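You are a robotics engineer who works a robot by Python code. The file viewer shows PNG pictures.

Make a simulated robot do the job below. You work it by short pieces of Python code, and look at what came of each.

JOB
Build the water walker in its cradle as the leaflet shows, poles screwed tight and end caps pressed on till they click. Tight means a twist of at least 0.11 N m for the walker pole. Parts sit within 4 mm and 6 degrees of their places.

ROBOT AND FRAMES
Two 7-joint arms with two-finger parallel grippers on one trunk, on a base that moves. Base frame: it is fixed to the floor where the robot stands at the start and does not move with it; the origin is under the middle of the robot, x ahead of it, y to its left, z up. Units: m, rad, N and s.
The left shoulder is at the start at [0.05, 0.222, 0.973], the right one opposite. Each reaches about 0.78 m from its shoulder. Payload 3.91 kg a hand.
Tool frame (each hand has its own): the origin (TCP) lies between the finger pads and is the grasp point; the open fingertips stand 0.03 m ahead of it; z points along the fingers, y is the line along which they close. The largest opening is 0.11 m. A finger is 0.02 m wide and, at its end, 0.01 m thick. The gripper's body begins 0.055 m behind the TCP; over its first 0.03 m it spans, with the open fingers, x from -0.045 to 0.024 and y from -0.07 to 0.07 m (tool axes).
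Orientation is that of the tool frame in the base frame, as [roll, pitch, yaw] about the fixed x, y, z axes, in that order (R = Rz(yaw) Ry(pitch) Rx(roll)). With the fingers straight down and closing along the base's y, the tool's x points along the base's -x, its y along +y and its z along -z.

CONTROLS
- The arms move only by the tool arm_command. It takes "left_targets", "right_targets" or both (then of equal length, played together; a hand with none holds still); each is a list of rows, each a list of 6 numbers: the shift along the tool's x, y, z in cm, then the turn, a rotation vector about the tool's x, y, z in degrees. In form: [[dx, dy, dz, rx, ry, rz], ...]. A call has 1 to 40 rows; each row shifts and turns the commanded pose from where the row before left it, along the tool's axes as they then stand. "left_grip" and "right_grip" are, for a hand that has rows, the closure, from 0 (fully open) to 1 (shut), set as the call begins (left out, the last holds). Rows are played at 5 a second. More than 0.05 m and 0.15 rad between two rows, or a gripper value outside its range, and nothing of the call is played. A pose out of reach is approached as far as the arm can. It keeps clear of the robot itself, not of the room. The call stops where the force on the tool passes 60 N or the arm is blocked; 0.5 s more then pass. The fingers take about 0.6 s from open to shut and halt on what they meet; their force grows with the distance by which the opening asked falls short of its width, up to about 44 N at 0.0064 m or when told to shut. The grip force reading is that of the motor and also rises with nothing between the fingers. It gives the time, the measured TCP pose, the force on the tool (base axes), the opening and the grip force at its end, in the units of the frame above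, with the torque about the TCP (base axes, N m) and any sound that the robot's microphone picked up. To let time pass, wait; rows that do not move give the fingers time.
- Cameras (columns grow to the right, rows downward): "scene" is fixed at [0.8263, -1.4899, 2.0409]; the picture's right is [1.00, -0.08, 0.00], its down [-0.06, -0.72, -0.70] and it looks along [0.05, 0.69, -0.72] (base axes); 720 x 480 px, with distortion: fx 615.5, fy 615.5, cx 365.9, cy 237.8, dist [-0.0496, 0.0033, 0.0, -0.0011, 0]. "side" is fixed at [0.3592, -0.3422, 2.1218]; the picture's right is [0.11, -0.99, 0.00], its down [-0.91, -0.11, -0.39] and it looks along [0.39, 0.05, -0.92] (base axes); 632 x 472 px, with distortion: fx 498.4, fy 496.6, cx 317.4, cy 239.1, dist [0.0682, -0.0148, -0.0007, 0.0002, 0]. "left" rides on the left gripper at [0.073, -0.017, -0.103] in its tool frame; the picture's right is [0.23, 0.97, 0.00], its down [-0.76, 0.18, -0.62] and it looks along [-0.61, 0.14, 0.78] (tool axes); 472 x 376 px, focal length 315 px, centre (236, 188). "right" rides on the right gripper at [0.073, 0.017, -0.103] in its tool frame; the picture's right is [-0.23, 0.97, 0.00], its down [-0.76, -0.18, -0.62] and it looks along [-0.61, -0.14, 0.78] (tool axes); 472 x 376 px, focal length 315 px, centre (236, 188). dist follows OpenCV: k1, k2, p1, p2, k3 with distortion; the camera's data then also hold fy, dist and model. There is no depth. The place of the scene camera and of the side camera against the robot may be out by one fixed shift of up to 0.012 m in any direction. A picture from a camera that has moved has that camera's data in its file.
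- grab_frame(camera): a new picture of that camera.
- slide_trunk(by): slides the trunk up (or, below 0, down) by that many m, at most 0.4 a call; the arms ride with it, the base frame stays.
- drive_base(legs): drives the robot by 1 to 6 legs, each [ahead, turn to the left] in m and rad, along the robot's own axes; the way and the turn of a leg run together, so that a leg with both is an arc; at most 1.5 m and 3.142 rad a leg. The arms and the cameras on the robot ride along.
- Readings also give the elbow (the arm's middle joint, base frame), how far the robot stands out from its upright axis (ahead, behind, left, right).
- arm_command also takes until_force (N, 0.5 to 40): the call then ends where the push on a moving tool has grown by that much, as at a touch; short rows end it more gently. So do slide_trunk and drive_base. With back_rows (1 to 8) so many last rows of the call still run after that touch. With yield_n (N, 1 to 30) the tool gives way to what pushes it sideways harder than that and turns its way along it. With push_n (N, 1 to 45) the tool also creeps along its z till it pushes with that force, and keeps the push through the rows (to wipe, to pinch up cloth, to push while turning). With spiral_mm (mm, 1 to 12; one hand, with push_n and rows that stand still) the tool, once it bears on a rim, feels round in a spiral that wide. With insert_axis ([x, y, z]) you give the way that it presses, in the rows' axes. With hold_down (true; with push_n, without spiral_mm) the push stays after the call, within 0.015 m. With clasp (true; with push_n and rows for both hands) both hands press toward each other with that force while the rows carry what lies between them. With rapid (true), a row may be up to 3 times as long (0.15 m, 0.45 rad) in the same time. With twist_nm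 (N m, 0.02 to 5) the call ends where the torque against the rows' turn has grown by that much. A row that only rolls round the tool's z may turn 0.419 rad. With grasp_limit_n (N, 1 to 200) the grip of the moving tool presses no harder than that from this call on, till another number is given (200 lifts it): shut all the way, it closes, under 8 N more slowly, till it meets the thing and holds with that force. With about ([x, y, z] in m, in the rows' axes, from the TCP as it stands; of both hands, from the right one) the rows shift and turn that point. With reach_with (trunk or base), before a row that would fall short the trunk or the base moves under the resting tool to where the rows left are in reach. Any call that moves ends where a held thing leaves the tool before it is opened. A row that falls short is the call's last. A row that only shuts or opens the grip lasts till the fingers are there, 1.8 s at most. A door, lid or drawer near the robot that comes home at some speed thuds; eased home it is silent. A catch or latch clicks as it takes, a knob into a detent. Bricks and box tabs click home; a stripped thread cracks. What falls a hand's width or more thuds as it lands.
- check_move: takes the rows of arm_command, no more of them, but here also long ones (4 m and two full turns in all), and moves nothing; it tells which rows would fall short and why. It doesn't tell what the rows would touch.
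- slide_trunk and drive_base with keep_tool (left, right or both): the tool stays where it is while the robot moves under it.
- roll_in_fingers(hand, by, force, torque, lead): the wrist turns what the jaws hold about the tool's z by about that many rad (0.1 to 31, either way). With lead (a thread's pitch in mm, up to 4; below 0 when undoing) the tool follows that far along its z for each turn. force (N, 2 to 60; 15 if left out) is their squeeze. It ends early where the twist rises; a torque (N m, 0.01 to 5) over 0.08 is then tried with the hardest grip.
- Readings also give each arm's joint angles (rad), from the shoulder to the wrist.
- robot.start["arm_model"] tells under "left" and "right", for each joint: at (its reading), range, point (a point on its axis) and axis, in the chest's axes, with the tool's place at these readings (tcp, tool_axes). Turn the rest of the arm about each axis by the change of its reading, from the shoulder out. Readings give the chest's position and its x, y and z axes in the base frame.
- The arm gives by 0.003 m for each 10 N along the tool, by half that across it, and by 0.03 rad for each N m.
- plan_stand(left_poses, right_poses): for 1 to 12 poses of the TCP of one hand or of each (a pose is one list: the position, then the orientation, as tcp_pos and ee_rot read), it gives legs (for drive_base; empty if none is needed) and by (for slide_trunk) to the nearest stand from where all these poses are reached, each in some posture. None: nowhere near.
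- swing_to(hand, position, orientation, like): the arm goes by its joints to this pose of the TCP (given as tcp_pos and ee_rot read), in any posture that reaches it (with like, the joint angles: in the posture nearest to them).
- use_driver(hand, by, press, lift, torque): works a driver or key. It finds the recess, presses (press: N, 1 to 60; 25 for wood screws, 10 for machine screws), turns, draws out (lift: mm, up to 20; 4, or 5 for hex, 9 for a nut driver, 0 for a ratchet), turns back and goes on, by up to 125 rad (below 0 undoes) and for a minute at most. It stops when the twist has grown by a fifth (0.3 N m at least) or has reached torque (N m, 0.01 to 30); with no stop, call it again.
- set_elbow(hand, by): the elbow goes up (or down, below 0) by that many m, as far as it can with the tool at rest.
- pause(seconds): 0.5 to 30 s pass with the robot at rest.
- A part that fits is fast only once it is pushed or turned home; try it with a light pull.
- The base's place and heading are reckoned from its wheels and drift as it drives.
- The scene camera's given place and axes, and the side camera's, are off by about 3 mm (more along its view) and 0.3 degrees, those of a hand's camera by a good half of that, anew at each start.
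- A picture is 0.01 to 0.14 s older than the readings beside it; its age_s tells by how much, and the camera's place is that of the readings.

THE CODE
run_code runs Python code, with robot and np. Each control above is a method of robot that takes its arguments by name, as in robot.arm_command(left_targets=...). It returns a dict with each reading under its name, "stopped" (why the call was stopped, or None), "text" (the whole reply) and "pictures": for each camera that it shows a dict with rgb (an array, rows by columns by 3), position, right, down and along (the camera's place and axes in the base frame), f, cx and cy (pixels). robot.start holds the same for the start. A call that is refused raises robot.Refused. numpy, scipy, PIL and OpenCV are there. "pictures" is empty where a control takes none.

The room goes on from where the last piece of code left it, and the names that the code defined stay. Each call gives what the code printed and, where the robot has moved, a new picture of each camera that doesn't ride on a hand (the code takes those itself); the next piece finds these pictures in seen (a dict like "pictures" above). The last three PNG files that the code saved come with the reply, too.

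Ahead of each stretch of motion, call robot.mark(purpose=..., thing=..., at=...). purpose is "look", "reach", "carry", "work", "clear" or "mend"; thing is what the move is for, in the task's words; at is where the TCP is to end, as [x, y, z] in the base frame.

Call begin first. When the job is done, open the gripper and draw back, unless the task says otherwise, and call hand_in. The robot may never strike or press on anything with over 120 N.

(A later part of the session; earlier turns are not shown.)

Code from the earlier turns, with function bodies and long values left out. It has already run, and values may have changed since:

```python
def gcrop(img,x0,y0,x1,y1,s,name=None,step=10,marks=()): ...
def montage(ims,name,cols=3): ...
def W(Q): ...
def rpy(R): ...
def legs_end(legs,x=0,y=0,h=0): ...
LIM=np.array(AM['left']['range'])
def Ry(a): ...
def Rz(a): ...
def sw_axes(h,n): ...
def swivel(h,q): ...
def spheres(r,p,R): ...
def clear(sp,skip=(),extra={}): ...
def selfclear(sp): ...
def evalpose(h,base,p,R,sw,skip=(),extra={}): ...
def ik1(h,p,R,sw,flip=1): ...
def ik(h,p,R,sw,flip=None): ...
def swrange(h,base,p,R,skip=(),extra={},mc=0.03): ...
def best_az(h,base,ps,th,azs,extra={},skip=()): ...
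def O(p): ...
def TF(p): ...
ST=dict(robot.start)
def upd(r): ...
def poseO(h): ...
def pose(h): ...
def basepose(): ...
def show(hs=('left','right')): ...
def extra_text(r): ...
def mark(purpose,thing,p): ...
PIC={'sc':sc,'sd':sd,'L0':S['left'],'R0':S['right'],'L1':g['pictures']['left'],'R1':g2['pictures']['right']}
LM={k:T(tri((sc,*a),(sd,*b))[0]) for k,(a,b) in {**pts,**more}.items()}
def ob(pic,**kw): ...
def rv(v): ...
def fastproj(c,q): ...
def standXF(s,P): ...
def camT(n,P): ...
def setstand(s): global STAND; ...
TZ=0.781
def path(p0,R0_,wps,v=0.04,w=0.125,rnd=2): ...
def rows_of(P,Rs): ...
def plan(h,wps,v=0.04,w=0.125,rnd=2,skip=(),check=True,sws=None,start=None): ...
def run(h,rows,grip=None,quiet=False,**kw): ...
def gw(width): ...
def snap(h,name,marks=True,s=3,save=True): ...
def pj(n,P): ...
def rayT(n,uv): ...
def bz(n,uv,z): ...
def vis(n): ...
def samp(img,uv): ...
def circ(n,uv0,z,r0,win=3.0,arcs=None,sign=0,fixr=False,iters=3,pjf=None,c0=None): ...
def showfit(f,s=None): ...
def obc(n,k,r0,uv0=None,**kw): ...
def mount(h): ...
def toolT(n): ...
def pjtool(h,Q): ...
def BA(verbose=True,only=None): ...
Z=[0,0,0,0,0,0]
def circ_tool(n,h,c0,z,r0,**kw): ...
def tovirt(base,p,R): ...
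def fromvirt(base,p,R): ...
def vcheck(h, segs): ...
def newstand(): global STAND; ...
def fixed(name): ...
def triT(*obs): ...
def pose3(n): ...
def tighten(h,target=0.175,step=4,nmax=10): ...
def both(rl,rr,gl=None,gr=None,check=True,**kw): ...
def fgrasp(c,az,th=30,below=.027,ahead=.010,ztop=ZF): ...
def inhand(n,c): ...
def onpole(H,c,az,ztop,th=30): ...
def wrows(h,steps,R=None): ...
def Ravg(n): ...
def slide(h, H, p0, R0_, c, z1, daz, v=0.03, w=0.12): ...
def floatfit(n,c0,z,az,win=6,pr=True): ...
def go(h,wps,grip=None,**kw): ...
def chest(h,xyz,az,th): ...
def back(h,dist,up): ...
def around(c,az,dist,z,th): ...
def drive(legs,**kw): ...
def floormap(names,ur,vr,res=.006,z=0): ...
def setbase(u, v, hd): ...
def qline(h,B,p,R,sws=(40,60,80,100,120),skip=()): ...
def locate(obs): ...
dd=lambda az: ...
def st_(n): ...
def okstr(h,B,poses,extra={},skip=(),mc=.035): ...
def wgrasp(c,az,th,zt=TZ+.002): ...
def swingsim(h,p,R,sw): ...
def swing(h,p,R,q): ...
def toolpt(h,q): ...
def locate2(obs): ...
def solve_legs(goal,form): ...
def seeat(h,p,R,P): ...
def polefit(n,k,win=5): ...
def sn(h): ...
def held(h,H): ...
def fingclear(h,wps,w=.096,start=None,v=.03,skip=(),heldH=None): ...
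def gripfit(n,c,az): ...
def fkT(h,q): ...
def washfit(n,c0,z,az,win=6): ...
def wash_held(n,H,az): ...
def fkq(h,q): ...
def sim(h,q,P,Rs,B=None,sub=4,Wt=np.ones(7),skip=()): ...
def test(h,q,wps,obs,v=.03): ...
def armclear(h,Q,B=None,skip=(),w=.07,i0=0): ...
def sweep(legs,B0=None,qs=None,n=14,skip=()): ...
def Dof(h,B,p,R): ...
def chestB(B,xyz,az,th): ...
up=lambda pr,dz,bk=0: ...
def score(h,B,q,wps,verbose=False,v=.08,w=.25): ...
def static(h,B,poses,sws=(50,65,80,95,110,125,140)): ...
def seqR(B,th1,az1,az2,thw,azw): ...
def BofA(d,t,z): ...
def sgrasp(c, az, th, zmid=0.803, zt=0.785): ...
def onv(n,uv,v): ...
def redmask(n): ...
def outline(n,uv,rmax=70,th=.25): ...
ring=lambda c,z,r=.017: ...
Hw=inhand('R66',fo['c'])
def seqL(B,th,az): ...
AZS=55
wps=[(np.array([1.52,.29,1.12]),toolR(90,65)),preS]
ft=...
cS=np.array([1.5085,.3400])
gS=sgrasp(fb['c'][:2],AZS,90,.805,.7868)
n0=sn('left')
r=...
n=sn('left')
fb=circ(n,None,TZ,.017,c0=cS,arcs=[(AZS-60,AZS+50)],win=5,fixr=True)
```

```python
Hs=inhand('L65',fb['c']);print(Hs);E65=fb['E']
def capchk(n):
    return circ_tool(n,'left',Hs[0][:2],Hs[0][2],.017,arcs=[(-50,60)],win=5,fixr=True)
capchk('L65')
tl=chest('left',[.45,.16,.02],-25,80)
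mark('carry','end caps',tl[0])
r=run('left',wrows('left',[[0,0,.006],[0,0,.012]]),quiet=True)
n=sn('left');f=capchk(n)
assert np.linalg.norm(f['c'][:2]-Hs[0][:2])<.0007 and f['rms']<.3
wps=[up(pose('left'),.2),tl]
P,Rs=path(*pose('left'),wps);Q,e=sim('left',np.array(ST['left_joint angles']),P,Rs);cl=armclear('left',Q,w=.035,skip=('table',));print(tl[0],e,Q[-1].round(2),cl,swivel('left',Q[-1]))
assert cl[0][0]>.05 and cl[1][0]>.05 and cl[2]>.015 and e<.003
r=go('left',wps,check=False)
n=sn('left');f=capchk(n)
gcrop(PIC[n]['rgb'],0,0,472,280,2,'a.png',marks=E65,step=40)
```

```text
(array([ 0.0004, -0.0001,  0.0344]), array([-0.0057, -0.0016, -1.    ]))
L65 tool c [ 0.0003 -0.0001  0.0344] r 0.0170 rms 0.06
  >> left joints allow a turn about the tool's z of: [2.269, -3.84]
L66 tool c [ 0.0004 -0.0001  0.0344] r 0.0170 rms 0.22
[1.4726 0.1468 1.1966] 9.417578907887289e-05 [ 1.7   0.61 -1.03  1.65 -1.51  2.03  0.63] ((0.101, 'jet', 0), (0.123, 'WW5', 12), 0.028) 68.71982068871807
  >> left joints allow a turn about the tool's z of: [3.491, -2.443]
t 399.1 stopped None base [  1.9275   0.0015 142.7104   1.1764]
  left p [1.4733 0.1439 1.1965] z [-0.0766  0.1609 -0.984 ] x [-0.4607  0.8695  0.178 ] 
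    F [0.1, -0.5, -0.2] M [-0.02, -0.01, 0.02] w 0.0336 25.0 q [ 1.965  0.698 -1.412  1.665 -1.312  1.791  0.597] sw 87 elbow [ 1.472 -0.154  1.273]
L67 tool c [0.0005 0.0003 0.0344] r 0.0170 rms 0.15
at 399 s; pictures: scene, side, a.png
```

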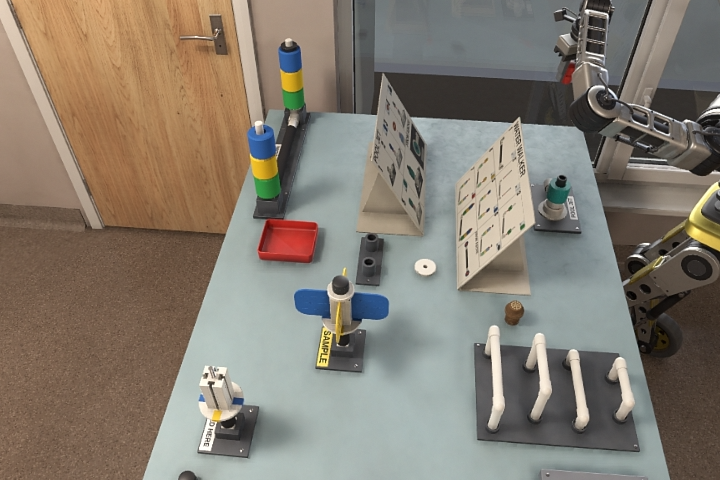

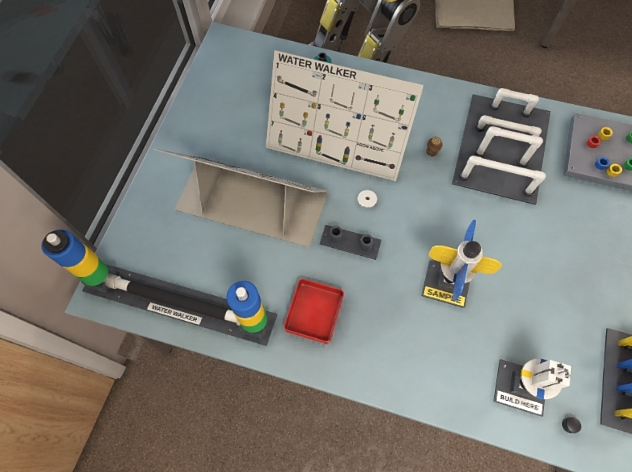

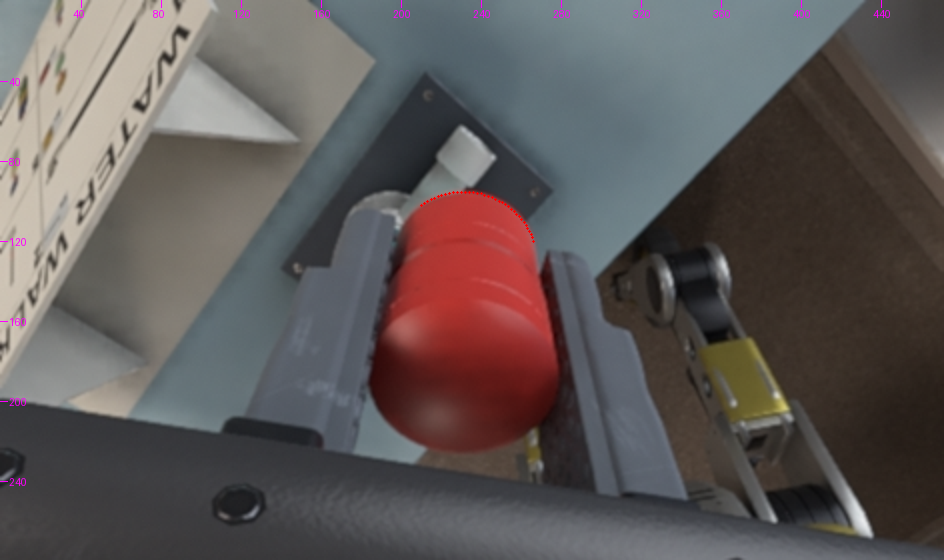

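```python
L=[[-.17,127],[1.27,0],[.86,-90],[.85,0],[.86,-91],[.75,0]]
sweep(L)
mark('carry','washer',[*LM['PR'][:2],1.14])
r=drive(L)
a,b=sn('left'),sn('right');print(a,b);show();capchk(a)
for n in(a,b): gcrop(PIC[n]['rgb'],0,0,472,280,3,n+'.png',step=20,marks=list(vis(n).values())+[pj(n,LM['doorR'])]);print(n,vis(n),pj(n,LM['doorR']))
```

```text
[-0.17, 127] -> [  2.051   0.062 269.71 ] (0.125, 'win', 'right', 'arm', np.float64(0.08))
[1.27, 0] -> [  2.044  -1.208 269.71 ] (0.242, 'WW5', 'right', 'arm', np.float64(0.08))
[0.86, -90] -> [  1.494  -1.753 179.71 ] (0.335, 'table', 'left', 'arm', np.float64(0.85))
[0.85, 0] -> [  0.644  -1.748 179.71 ] (0.335, 'table', 'left', 'arm', np.float64(0.0))
[0.86, -91] -> [ 0.105 -1.195 88.71 ] (0.328, 'bcol', 'right', 'arm', np.float64(1.0))
[0.75, 0] -> [ 0.122 -0.445 88.71 ] (0.204, 'bcol', 'right', 'arm', np.float64(0.38))
  >> cut short: leg 1, 3, 5
t 493.9 None [ 0.205 -0.494 91.068  1.178] [0.526, 0.293, 0.464, 0.543]
L68 R69
t 493.9 stopped None base [ 0.2046 -0.4942 91.0678  1.1783]
  left p [ 0.0354 -0.0499  1.1959] z [ 0.0739  0.1609 -0.9842] x [0.3976 0.9003 0.1771] 
    F [0.5, -0.5, -0.4] M [0.0, 0.0, 0.0] w 0.0334 24.5 q [ 1.963  0.698 -1.41   1.667 -1.314  1.792  0.597] sw 86 elbow [-0.199 -0.231  1.275]
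  right p [ 0.4631 -0.0488  1.313 ] z [-0.1375  0.6926 -0.7081] x [-0.1304  0.696   0.7061] 
    F [0.3, 0.2, 0.1] M [-0.02, -0.02, -0.05] w 0.0511 12.8 q [ 2.248  1.094 -1.407  1.871 -1.503  1.571  0.656] sw 75 elbow [ 0.68  -0.318  1.278]
L68 tool c [0.0003 0.0003 0.0344] r 0.0170 rms 0.07
L68 {} [ 341.9996 -257.0139]
R69 {'sockR': array([393.9, 198.5]), 'blue1': array([471.2, 142.3]), 'wash1': array([470.7,   9.2])} [292.5575  81.11  ]
at 494 s; pictures: scene, side, L68.png, R69.png
```

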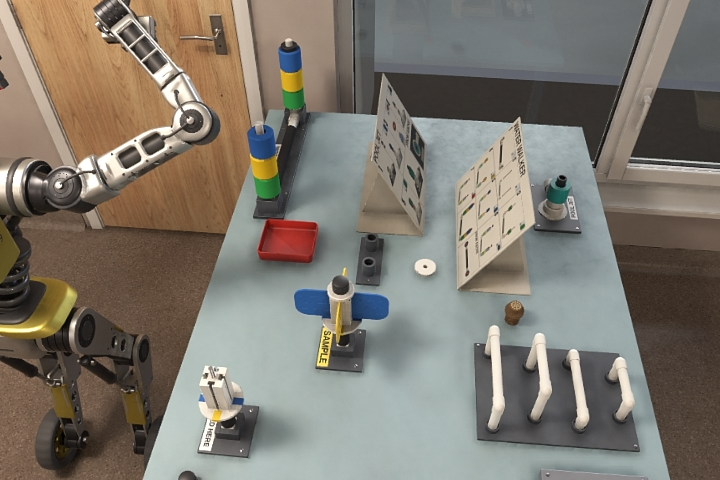

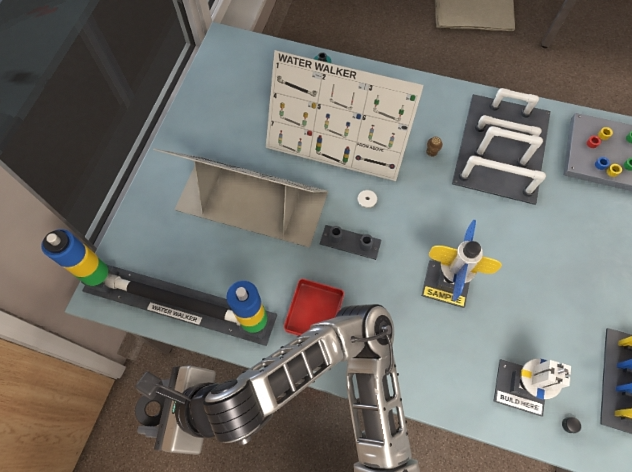

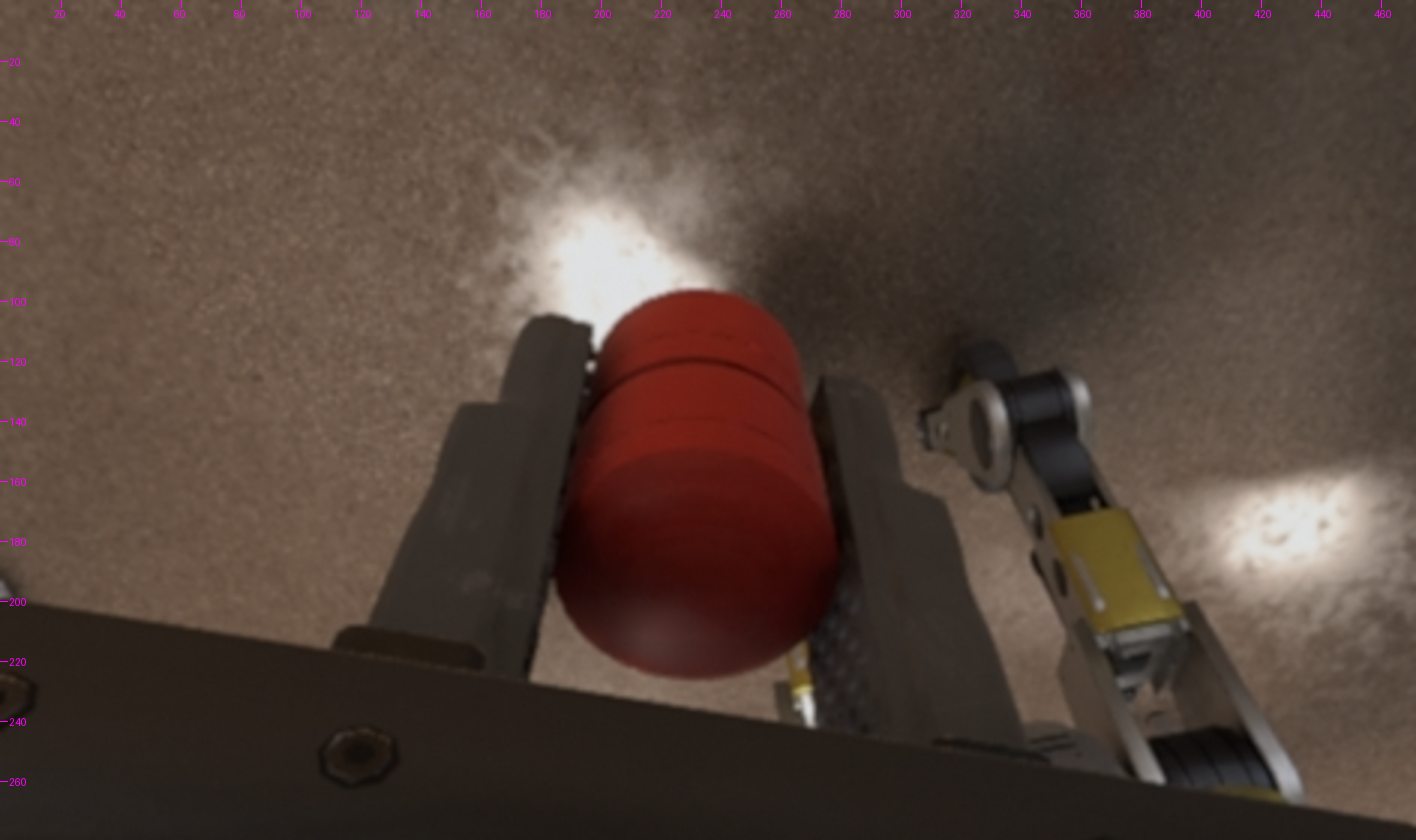

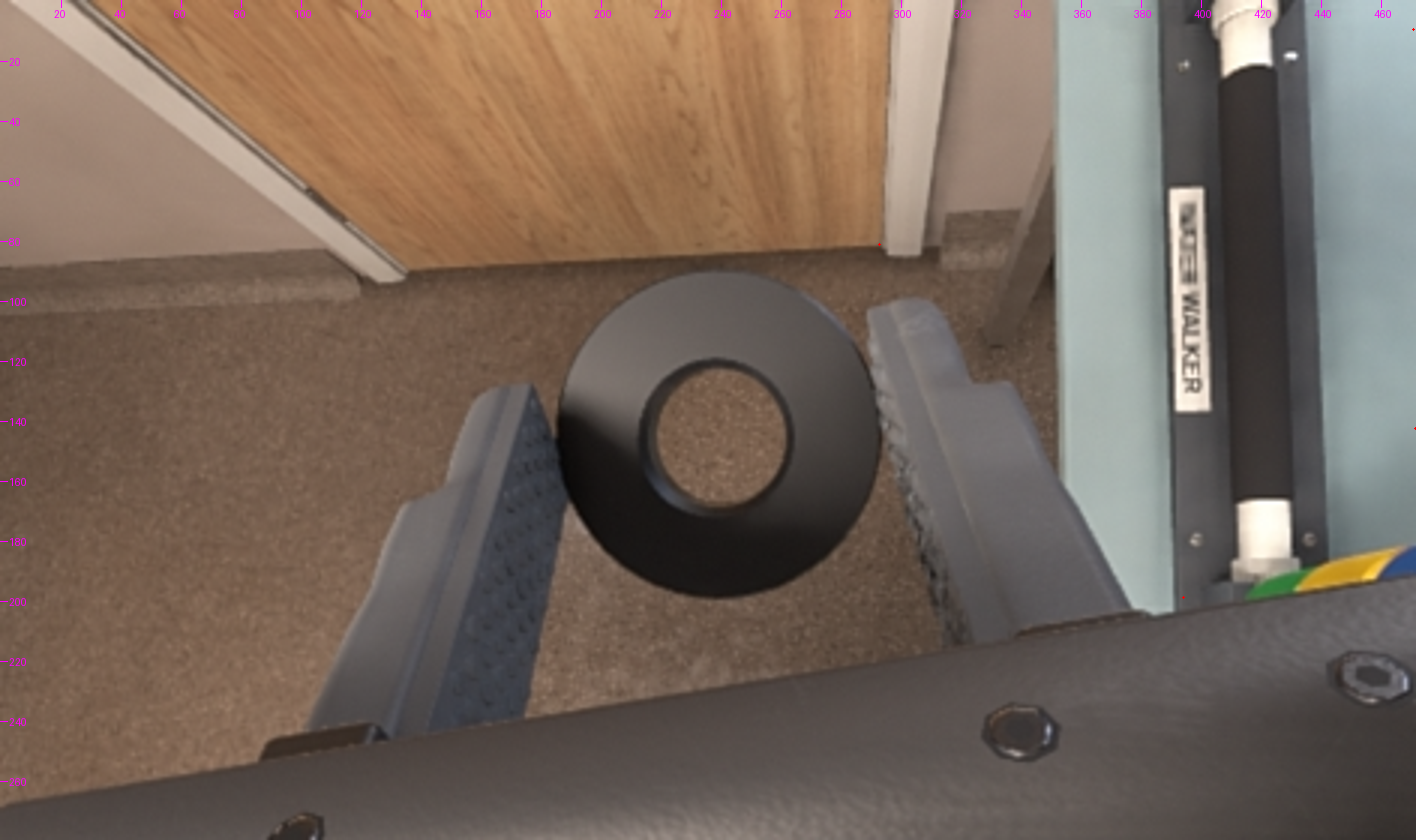

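```python
p,R=pose('right');wt=p+R@Hw[0];el=TF(ST['right_elbow'])
print(wt,bz('sd',[152,409],wt[2]));print(el,bz('sd',[366,331],el[2]),bz('sc',[197,123],el[2]))
print('table edge',bz('R69',[[351,10],[354,150]],.781),'bar',bz('R69',[[414.5,22],[420,166]],.83))
```

```text
[ 0.4602 -0.0344  1.2919] [ 0.3996 -0.0132  1.2919]
[ 0.6796 -0.3181  1.2776] [ 0.6173 -0.3033  1.2776] [ 0.6197 -0.2976  1.2776]
table edge [[0.6107 0.3728 0.781 ]
 [0.6143 0.0724 0.781 ]] bar [[0.7154 0.3059 0.83  ]
 [0.7179 0.0315 0.83  ]]
at 494 s; pictures: none, as the robot has not moved
```

```python
setbase(.146,-.474,90.5)
qL=np.array(ST['left_joint angles']);qR=np.array(ST['right_joint angles'])
def fkB(h,q,B):
    p,R,*_=fkq(h,q);Rb=Rz(np.radians(B[2]));U,_,Vt=np.linalg.svd(R);return Rb@p+[B[0],B[1],B[3]],Rb@U@Vt
def tryseq(h,B,q,wps):
    st=fkB(h,q,B);P,Rs=[st[0]],[st[1]];idx=[]
    for wp in wps:
        a,b=path(P[-1],Rs[-1],[wp],.04,.125,0);P+=list(a[1:]);Rs+=list(b[1:]);idx.append(len(P)-2)
    Q,err=sim(h,q,np.array(P),np.array(Rs),B,sub=2)
    print('  ',h,'err %.4f'%err,'mg',np.minimum(Q-LIM[:,0],LIM[:,1]-Q).min(0).round(2),armclear(h,Q,B,skip=('table',),w=.05),[int(swivel(h,Q[i])) for i in idx])
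for B in ([.27,-.12,3,1.178],[.24,-.08,0,1.178],[.22,-.05,0,1.178],[.22,-.05,10,1.178]):
    print(B)
    tryseq('right',B,qR,[onpole(Hw,LM['PR'],25,z,60) for z in(1.12,1.072)])
    tryseq('left',B,qL,[onpole(Hs,LM['PL'],10,z,90) for z in(1.12,1.072,1.14)]+[onpole(Hs,LM['PR'],-35,z,90) for z in(1.13,1.072)])
```

```text
[0.27, -0.12, 3, 1.178]
   right err 0.0005 mg [0.74 0.58 0.91 0.46 1.15 0.45 1.59] ((0.146, 'PR', 11), (0.003, 'GR', 11), 0.014) [108, 108]
   left err 0.0022 mg [ 0.86  0.85  0.89  0.74  1.28 -0.01  2.36] ((0.132, 'frame', 10), (0.004, 'WL', 10), 0.074) [74, 79, 76, 98, 99]
[0.24, -0.08, 0, 1.178]
   right err 0.0006 mg [0.74 0.66 0.91 0.49 1.14 0.46 1.74] ((0.146, 'PR', 10), (0.003, 'GR', 10), 0.032) [105, 105]
   left err 0.0020 mg [ 0.87  0.76  0.89  0.82  1.31 -0.    2.37] ((0.106, 'frame', 10), (0.004, 'WL', 10), 0.066) [75, 79, 77, 98, 99]
[0.22, -0.05, 0, 1.178]
   right err 0.0005 mg [0.74 0.76 0.91 0.51 1.13 0.46 1.83] ((0.146, 'PR', 10), (0.003, 'GR', 10), 0.049) [103, 103]
   left err 0.0007 mg [ 0.99  0.63  1.    0.84  1.34 -0.02  2.35] ((0.086, 'frame', 9), (0.004, 'WL', 9), 0.057) [77, 81, 75, 93, 93]
[0.22, -0.05, 10, 1.178]
   right err 0.0005 mg [0.75 0.97 0.9  0.45 1.11 0.46 1.73] ((0.146, 'PR', 8), (0.003, 'GR', 8), 0.051) [101, 101]
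   left err 0.0008 mg [1.02 0.38 1.   0.89 1.36 0.06 2.44] ((0.102, 'frame', 7), (0.004, 'WL', 7), 0.034) [83, 85, 82, 94, 94]
at 494 s; pictures: none, as the robot has not moved
```

```python
L=solve_legs(np.array([.222,-.08]),lambda x,b:[[x[0],0],[x[1],9-b[2]]]);sweep(L)
r=drive(L)
a,b=sn('left'),sn('right');print(a,b);show()
for n in(a,b): gcrop(PIC[n]['rgb'],0,0,472,280,3,n+'.png',step=20,marks=list(vis(n).values()));print(n,vis(n))
```

```text
[np.float64(0.3011325060032738), 0] -> [ 0.143 -0.173 90.5  ] (0.128, 'PR', 'right', 'arm', np.float64(1.0))
[np.float64(0.13259041113163772), np.float64(-81.50000000000001)] -> [ 0.222 -0.08   9.   ] (0.125, 'PR', 'right', 'arm', np.float64(0.08))
t 499.5 None [ 0.217 -0.082  9.546  1.177] [0.526, 0.293, 0.464, 0.543]
L69 R70
t 499.5 stopped None base [ 0.2172 -0.082   9.5457  1.1771]
  left p [0.6319 0.1513 1.1968] z [ 0.1684 -0.0518 -0.9844] x [ 0.9495 -0.2596  0.1761] 
    F [0.1, -0.4, -0.5] M [-0.01, 0.03, 0.0] w 0.0334 24.6 q [ 1.963  0.696 -1.41   1.663 -1.314  1.792  0.595] sw 86 elbow [0.419 0.356 1.271]
  right p [ 0.6954 -0.2738  1.313 ] z [ 0.6666  0.2352 -0.7074] x [0.6683 0.2319 0.7068] 
    F [-0.1, 0.8, -0.9] M [-0.03, 0.0, 0.0] w 0.0511 12.8 q [ 2.246  1.094 -1.405  1.871 -1.503  1.569  0.656] sw 75 elbow [ 0.463 -0.528  1.278]
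L69 {'sockL': array([22.1, 42.7]), 'sockR': array([360. ,  25.3]), 'cNL': array([ 29.8, 112.9])}
R70 {'sockR': array([152.9, 201.4]), 'blue1': array([121.2, 133. ]), 'blue2': array([456.9, 220.1]), 'green1': array([365.7, 194.3]), 'wash1': array([ 32.1, 109.1]), 'white': array([286.7,   7.5]), 'PJbaseR': array([217.9,  91.5]), 'sampNL': array([376. , 132.9]), 'sampFL': array([383.5,  80.2])}
at 500 s; pictures: scene, side, L69.png, R70.png
```

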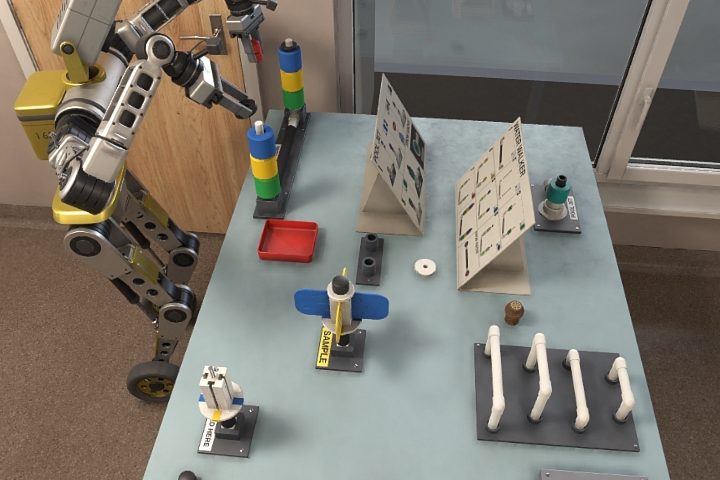

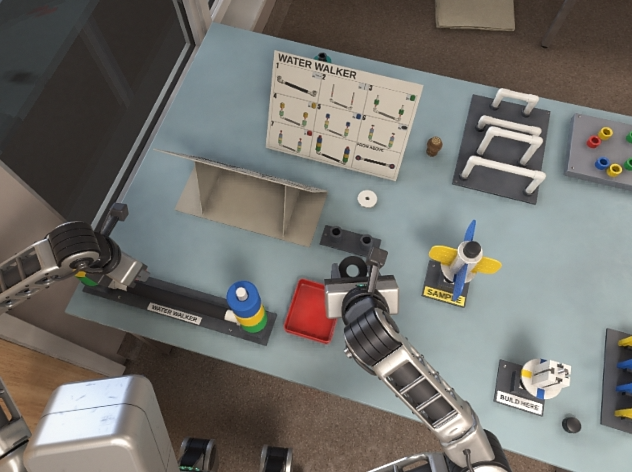

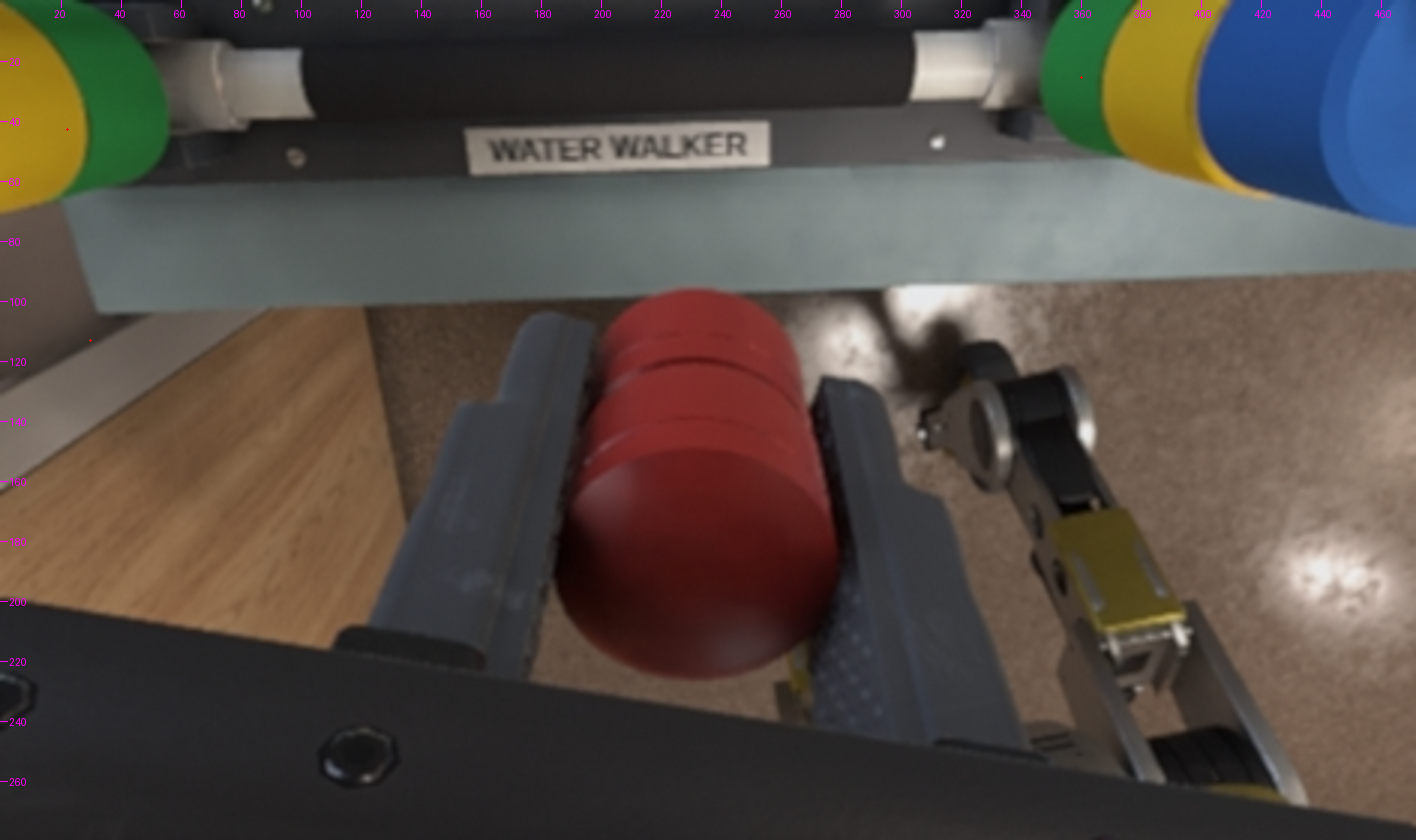

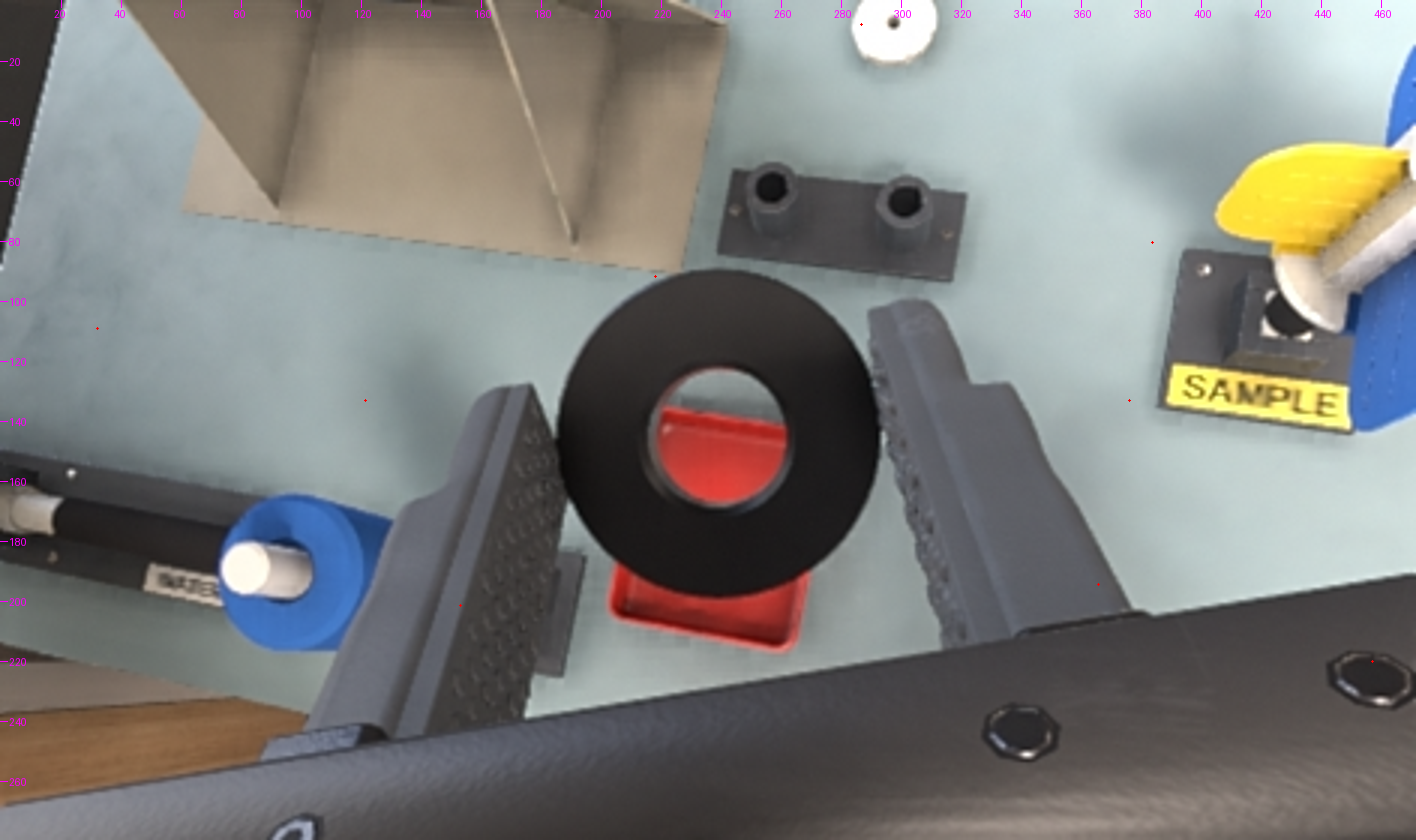

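```python
obs=[('R70','white',[297.2,7]),('R70','sampNL',[385.5,135]),('R70','sampFL',[394,82.7]),('L69','cNL',[32.5,104]),('R70','PR',[82,188.5])]
locate2(obs)
f=circ('R70',[82,188.5],1.0905,.0106,win=2,arcs=[(20,190)],fixr=True,sign=-1);print(f['c'],f['uv'],f['rms'])
PRm=f['c'][:2]+(pose3('R70').mean(0)-toolT('R70')[0])[:2];print(PRm)
# washer in the hand
def washtool(n):
    k=np.cross([0,0,1],Hw[1]);Rw=rv(k/np.linalg.norm(k)*np.arccos(Hw[1][2]))
    pf=lambda Q:pjtool('right',np.array(Q)@Rw.T+Hw[0])
    fo=circ(n,None,0,.026,pjf=pf,c0=[0,0],arcs=[(-60,60),(120,240)],win=3);fi=circ(n,None,-.002,.0115,pjf=pf,c0=[0,0],win=2)
    print(n,'outer',fo['c'],'%.4f'%fo['r'],'inner',fi['c'],'%.4f'%fi['r'])
for n in('R66','R67','R70'): washtool(n)
AZR,AZL=25,10
hR=onpole(Hw,PRm,AZR,1.12,60);hL=onpole(Hs,LM['PL'],AZL,1.135,90)
rr=plan('right',[(hR[0]+[0,-.03,.05],hR[1]),hR]);rl=plan('left',[(hL[0]+[0,-.04,.02],hL[1]),hL],v=.03)
```

```text
resid [ 0.1  0.3 -0.2  0.2 -0.2 -0.3  1.5 -0.6 -0.6 -0.1] base [ 0.2126 -0.0765 10.6295  1.1771]
[ 0.6662 -0.0288  1.0905] [ 81.0533 188.6799] 0.10176449734727329
[ 0.6663 -0.0296]
R66 outer [-0. -0.  0.] 0.0260 inner [ 0.0002 -0.0001 -0.002 ] 0.0110
R67 outer [0. 0. 0.] 0.0260 inner [-0.0001  0.0006 -0.002 ] 0.0107
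R70 outer [0.     0.0002 0.    ] 0.0259 inner [ 0.    -0.    -0.002] 0.0112
  sw 50 arm 0.150 PR @10 | grip 0.099 PR @10 | self 0.058 mg -0.18 @7 Dmax 0.380 qend [ 1.29  0.2  -0.77  1.92 -2.23  2.12  0.95] unreach []
  sw 75 arm 0.182 PR @10 | grip 0.099 PR @10 | self 0.058 mg 0.16 @7 Dmax 0.380 qend [ 1.59  0.41 -1.13  1.92 -1.91  1.8   1.13] unreach []
  sw 100 arm 0.190 PR @10 | grip 0.099 PR @10 | self 0.056 mg 0.40 @3 Dmax 0.380 qend [ 1.97  0.49 -1.55  1.92 -1.66  1.45  1.21] unreach []
  n 10 check: every row is in reach
  sw 61 arm 0.141 frame @11 | grip 0.120 wall @11 | self 0.092 mg -0.15 @7 Dmax 0.547 qend [ 1.72  0.72 -1.09  0.88 -1.88  2.1   0.1 ] unreach []
  sw 86 arm 0.139 frame @11 | grip 0.120 wall @11 | self 0.099 mg 0.08 @8 Dmax 0.547 qend [ 1.96  0.75 -1.64  0.88 -1.47  1.91  0.12] unreach []
  sw 111 arm 0.141 wall @11 | grip 0.120 wall @11 | self 0.090 mg 0.27 @9 Dmax 0.547 qend [ 2.19  0.69 -2.19  0.88 -1.09  1.73  0.07] unreach []
  n 11 check: every row is in reach
at 500 s; pictures: scene, side
```

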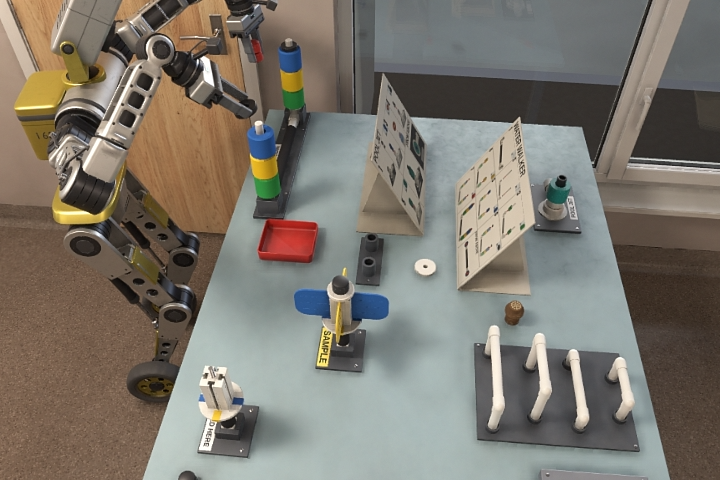

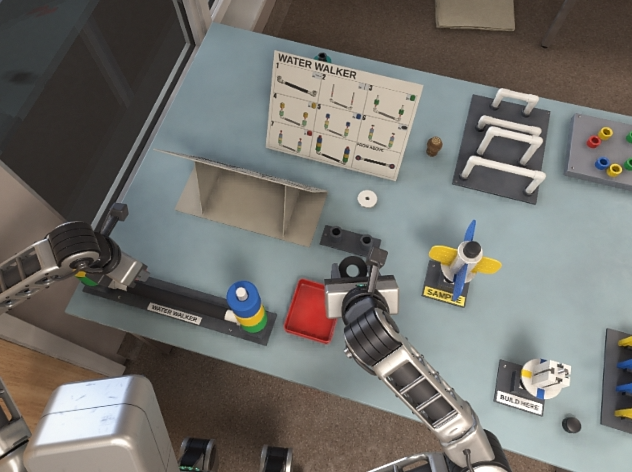

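```python
hR=onpole(Hw,PRm,AZR,1.117,60);hL=onpole(Hs,LM['PL'][:2]-.008*dd(AZL)[:2],AZL,1.145,90)
rr=plan('right',[(hR[0]+[0,-.025,.045],hR[1]),(hR[0]+[0,0,.012],hR[1]),hR],check=False,start=st_('R70'));rl=plan('left',[(hL[0]+[0,-.04,.015],hL[1]),hL],v=.03,check=False,start=st_('L69'))
mark('carry','washer',hR[0])
r=both(rl,rr)
n=sn('right');fo,fp=wash_held(n,Hw,AZR);print(pose3(n),st_(n)[1]@Hw[1])
gcrop(PIC[n]['rgb'],160,70,320,220,6,'a.png',marks=np.vstack([fo['E'],fp['E']]))
m=sn('left');gcrop(PIC[m]['rgb'],150,0,320,150,6,'b.png',marks=pj(m,ring(LM['PL'],1.0905,.0106)));print(n,m)
```

```text
both: every row is in reach
  >> left joints allow a turn about the tool's z of: [3.142, -2.793]
  >> right joints allow a turn about the tool's z of: [1.745, -4.189]
t 502.2 stopped None base [ 0.2129 -0.0765 10.6124  1.1771]
  left p [0.6574 0.4096 1.1803] z [-0.0038  0.004  -1.    ] x [ 0.9847  0.1741 -0.003 ] 
    F [0.1, -0.4, -0.6] M [-0.02, -0.04, 0.03] w 0.0334 24.1 q [ 2.046  0.766 -1.772  0.918 -1.384  1.885  0.134] sw 91 elbow [0.387 0.377 1.279]
  right p [ 0.6588 -0.0324  1.143 ] z [ 0.4557  0.2067 -0.8658] x [0.7845 0.3664 0.5003] 
    F [-0.5, -0.6, 0.3] M [-0.01, 0.0, 0.02] w 0.0511 13.0 q [ 1.991  0.492 -1.59   1.927 -1.649  1.422  1.215] sw 102 elbow [ 0.572 -0.363  1.289]
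pred [ 0.6651 -0.0279  1.1192] washer [ 0.6651 -0.0281  1.1192] 0.02592269927365205 0.10794658625974485 pole [ 0.6647 -0.029   1.0905] 0.010034692491150705 0.19326571765443495
[[ 0.6588 -0.0324  1.143 ]
 [ 0.6586 -0.0336  1.142 ]
 [ 0.6571 -0.0317  1.1435]] [-0.0035  0.0001  1.    ]
R71 L70
at 502 s; pictures: scene, side, a.png, b.png
```

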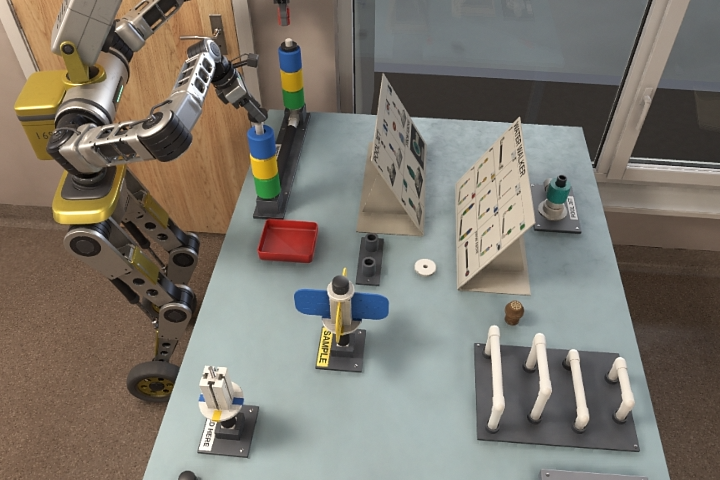

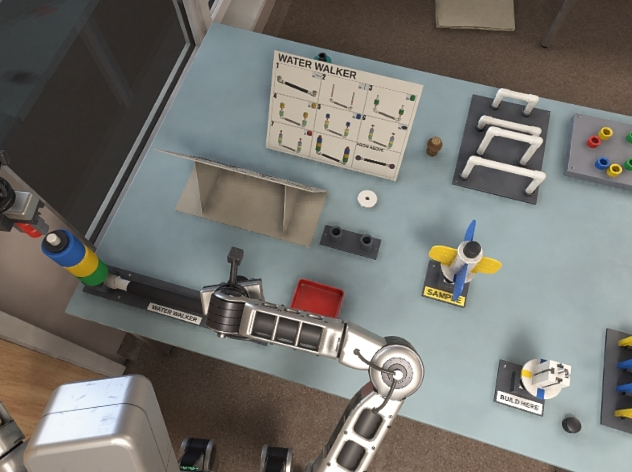

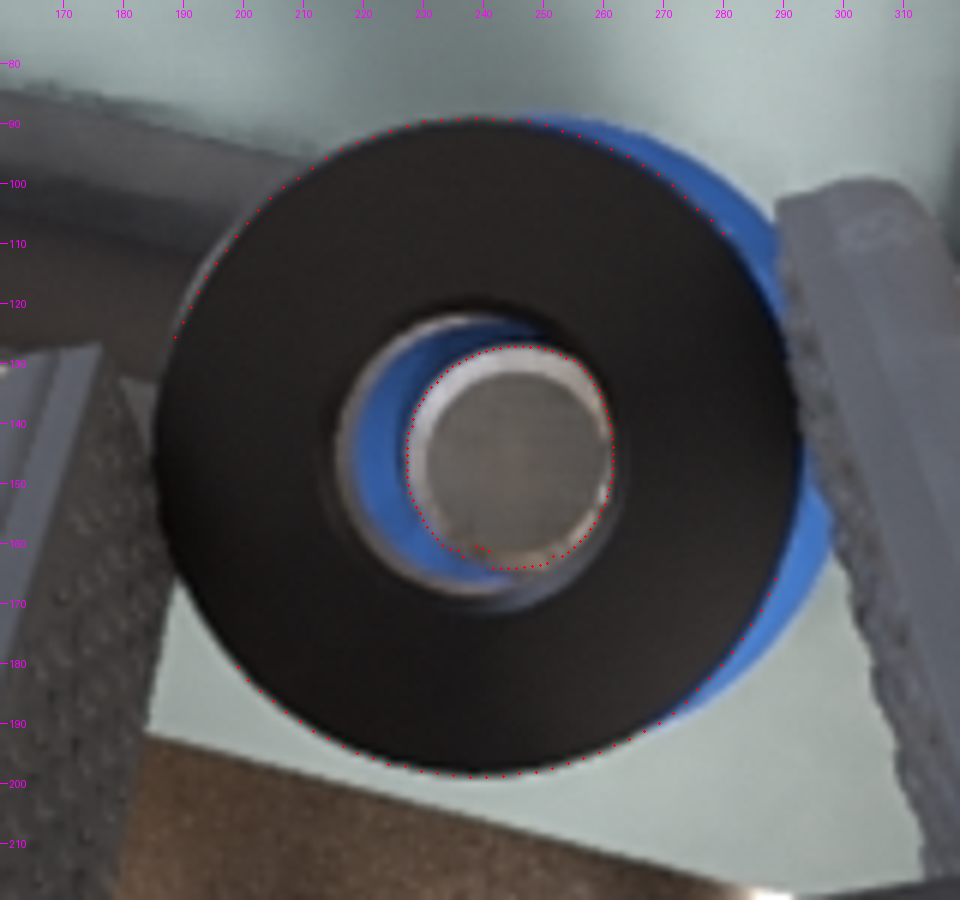

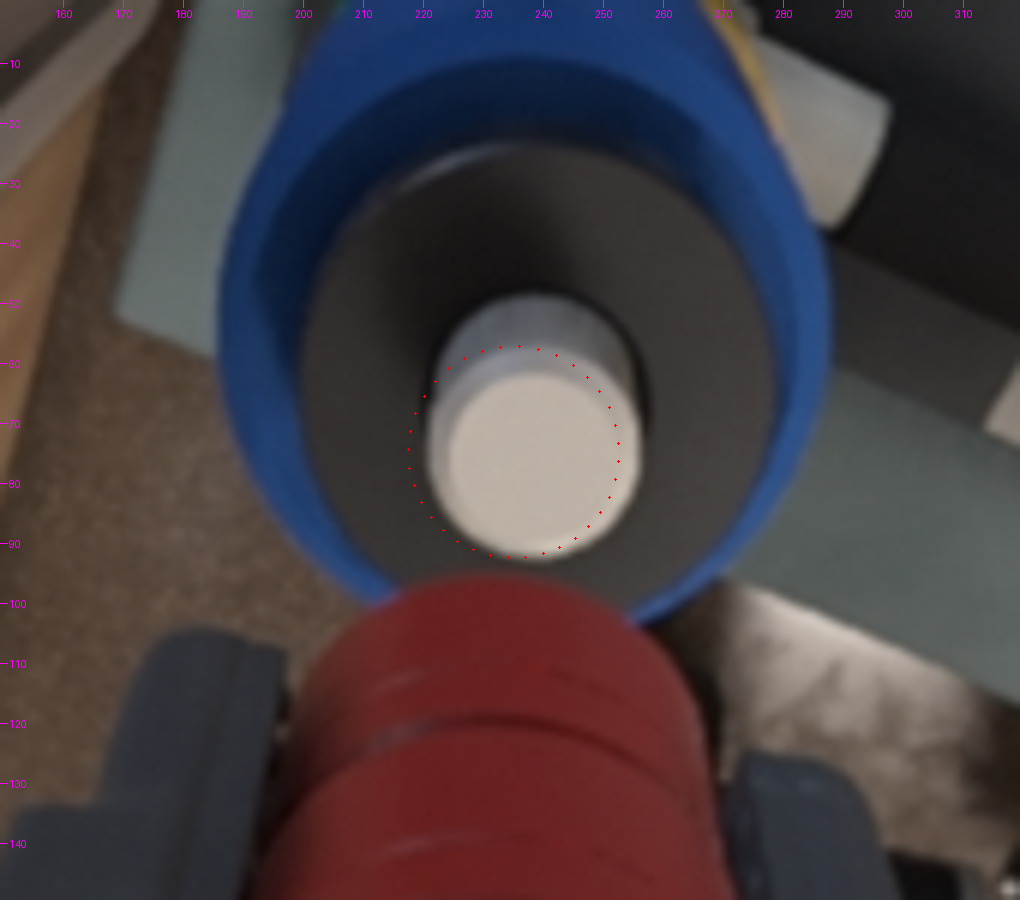

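```python
n='R71';fp=circ(n,None,1.0905,.0106,c0=fp['c'][:2],sign=-1,win=2,arcs=[(10,190)],fixr=True);d=(fp['c']-fo['c'])[:2];print(fp['c'],fp['rms'],d)
assert np.linalg.norm(d)<.003
mark('carry','washer',onpole(Hw,PRm,AZR,1.072,60)[0])
r=run('right',wrows('right',[[*d*.7,-.005],[*d*.3,-.006]]),quiet=True)
n=sn('right');fo,fp=wash_held(n,Hw,AZR);fp=circ(n,None,1.0905,.0106,c0=fp['c'][:2],sign=-1,win=3,arcs=[(30,170)],fixr=True);d=(fp['c']-fo['c'])[:2];print(fp['c'],fp['rms'],d)
gcrop(PIC[n]['rgb'],160,70,320,220,6,'a.png',marks=np.vstack([fo['E'],fp['E']]))
```

```text
[ 0.6644 -0.0296  1.0905] 0.04033777713228825 [-0.0007 -0.0015]
  >> right joints allow a turn about the tool's z of: [1.745, -4.189]
pred [ 0.6647 -0.0297  1.1072] washer [ 0.6647 -0.0299  1.1072] 0.025884819908857017 0.10101294770235782 pole [ 0.6662 -0.0294  1.0905] 0.009755422512821911 0.21201237865608502
[ 0.6652 -0.0301  1.0905] 0.0256781744962497 [ 0.0005 -0.0002]
at 503 s; pictures: scene, side, a.png
```

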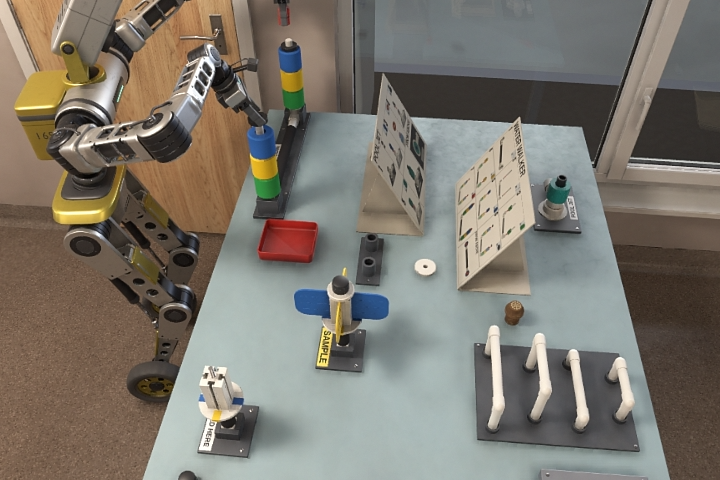

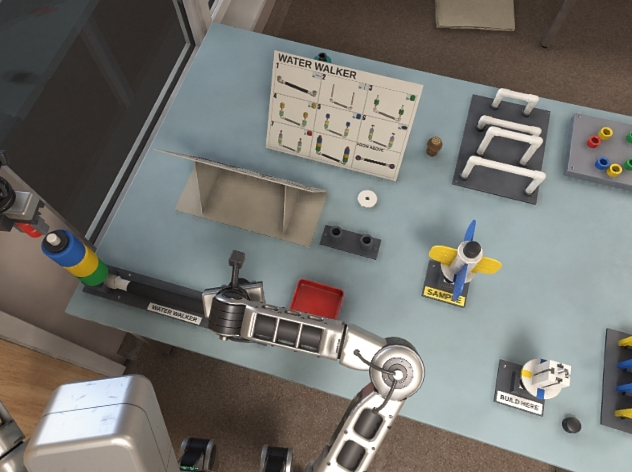

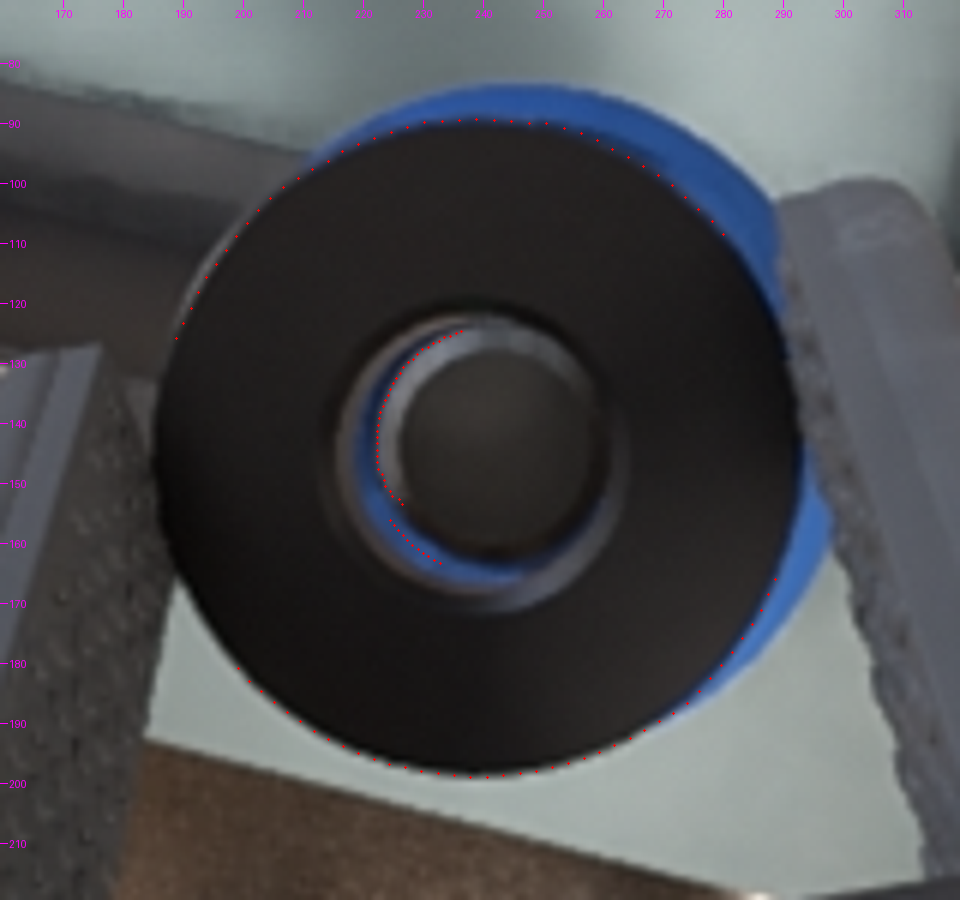

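```python
r=run('right',wrows('right',[[.0003,-.0002,-.004]]+[[0,0,-.0045]]*6+[[0,0,-.003],[0,0,-.002],[0,0,-.001]]),until_force=3)
n,p,R,t,a=held('right',Hw);washtool(n)
sc=fixed('scene');x,y=pj('sc',LM['PR']).astype(int)
montage([gcrop(PIC[n]['rgb'],150,60,330,230,4),gcrop(sc,x-35,y-35,x+35,y+33,10)],'a.png',2)
```

```text
>> right joints allow a turn about the tool's z of: [1.745, -4.189]
  >> stopped in row 4 (right hand): the force on the tool changed by as much as was asked; the commanded pose now lies on the row's line, as far along as the tool got
t 504.1 stopped stopped in row 4 (right hand): the force on the tool changed by as much as was asked; the commanded pose now lies on the row's line, as far along as the tool got base [ 0.213  -0.0765 10.6124  1.1768]
  right p [ 0.6573 -0.035   1.1217] z [ 0.4557  0.2067 -0.8658] x [0.7845 0.3664 0.5003] 
    F [-0.8, 1.1, 0.5] M [0.0, 0.02, 0.0] w 0.0511 13.0 q [ 1.977  0.504 -1.632  1.965 -1.686  1.382  1.248] sw 103 elbow [ 0.569 -0.363  1.284]
R73 held top [ 0.6652 -0.0315  1.0985] axis [-0.0035 -0.0008  1.    ]
R73 outer [0.0002 0.0002 0.    ] 0.0259 inner [-0.0002  0.0001 -0.002 ] 0.0111
at 504 s; pictures: scene, side, a.png
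```

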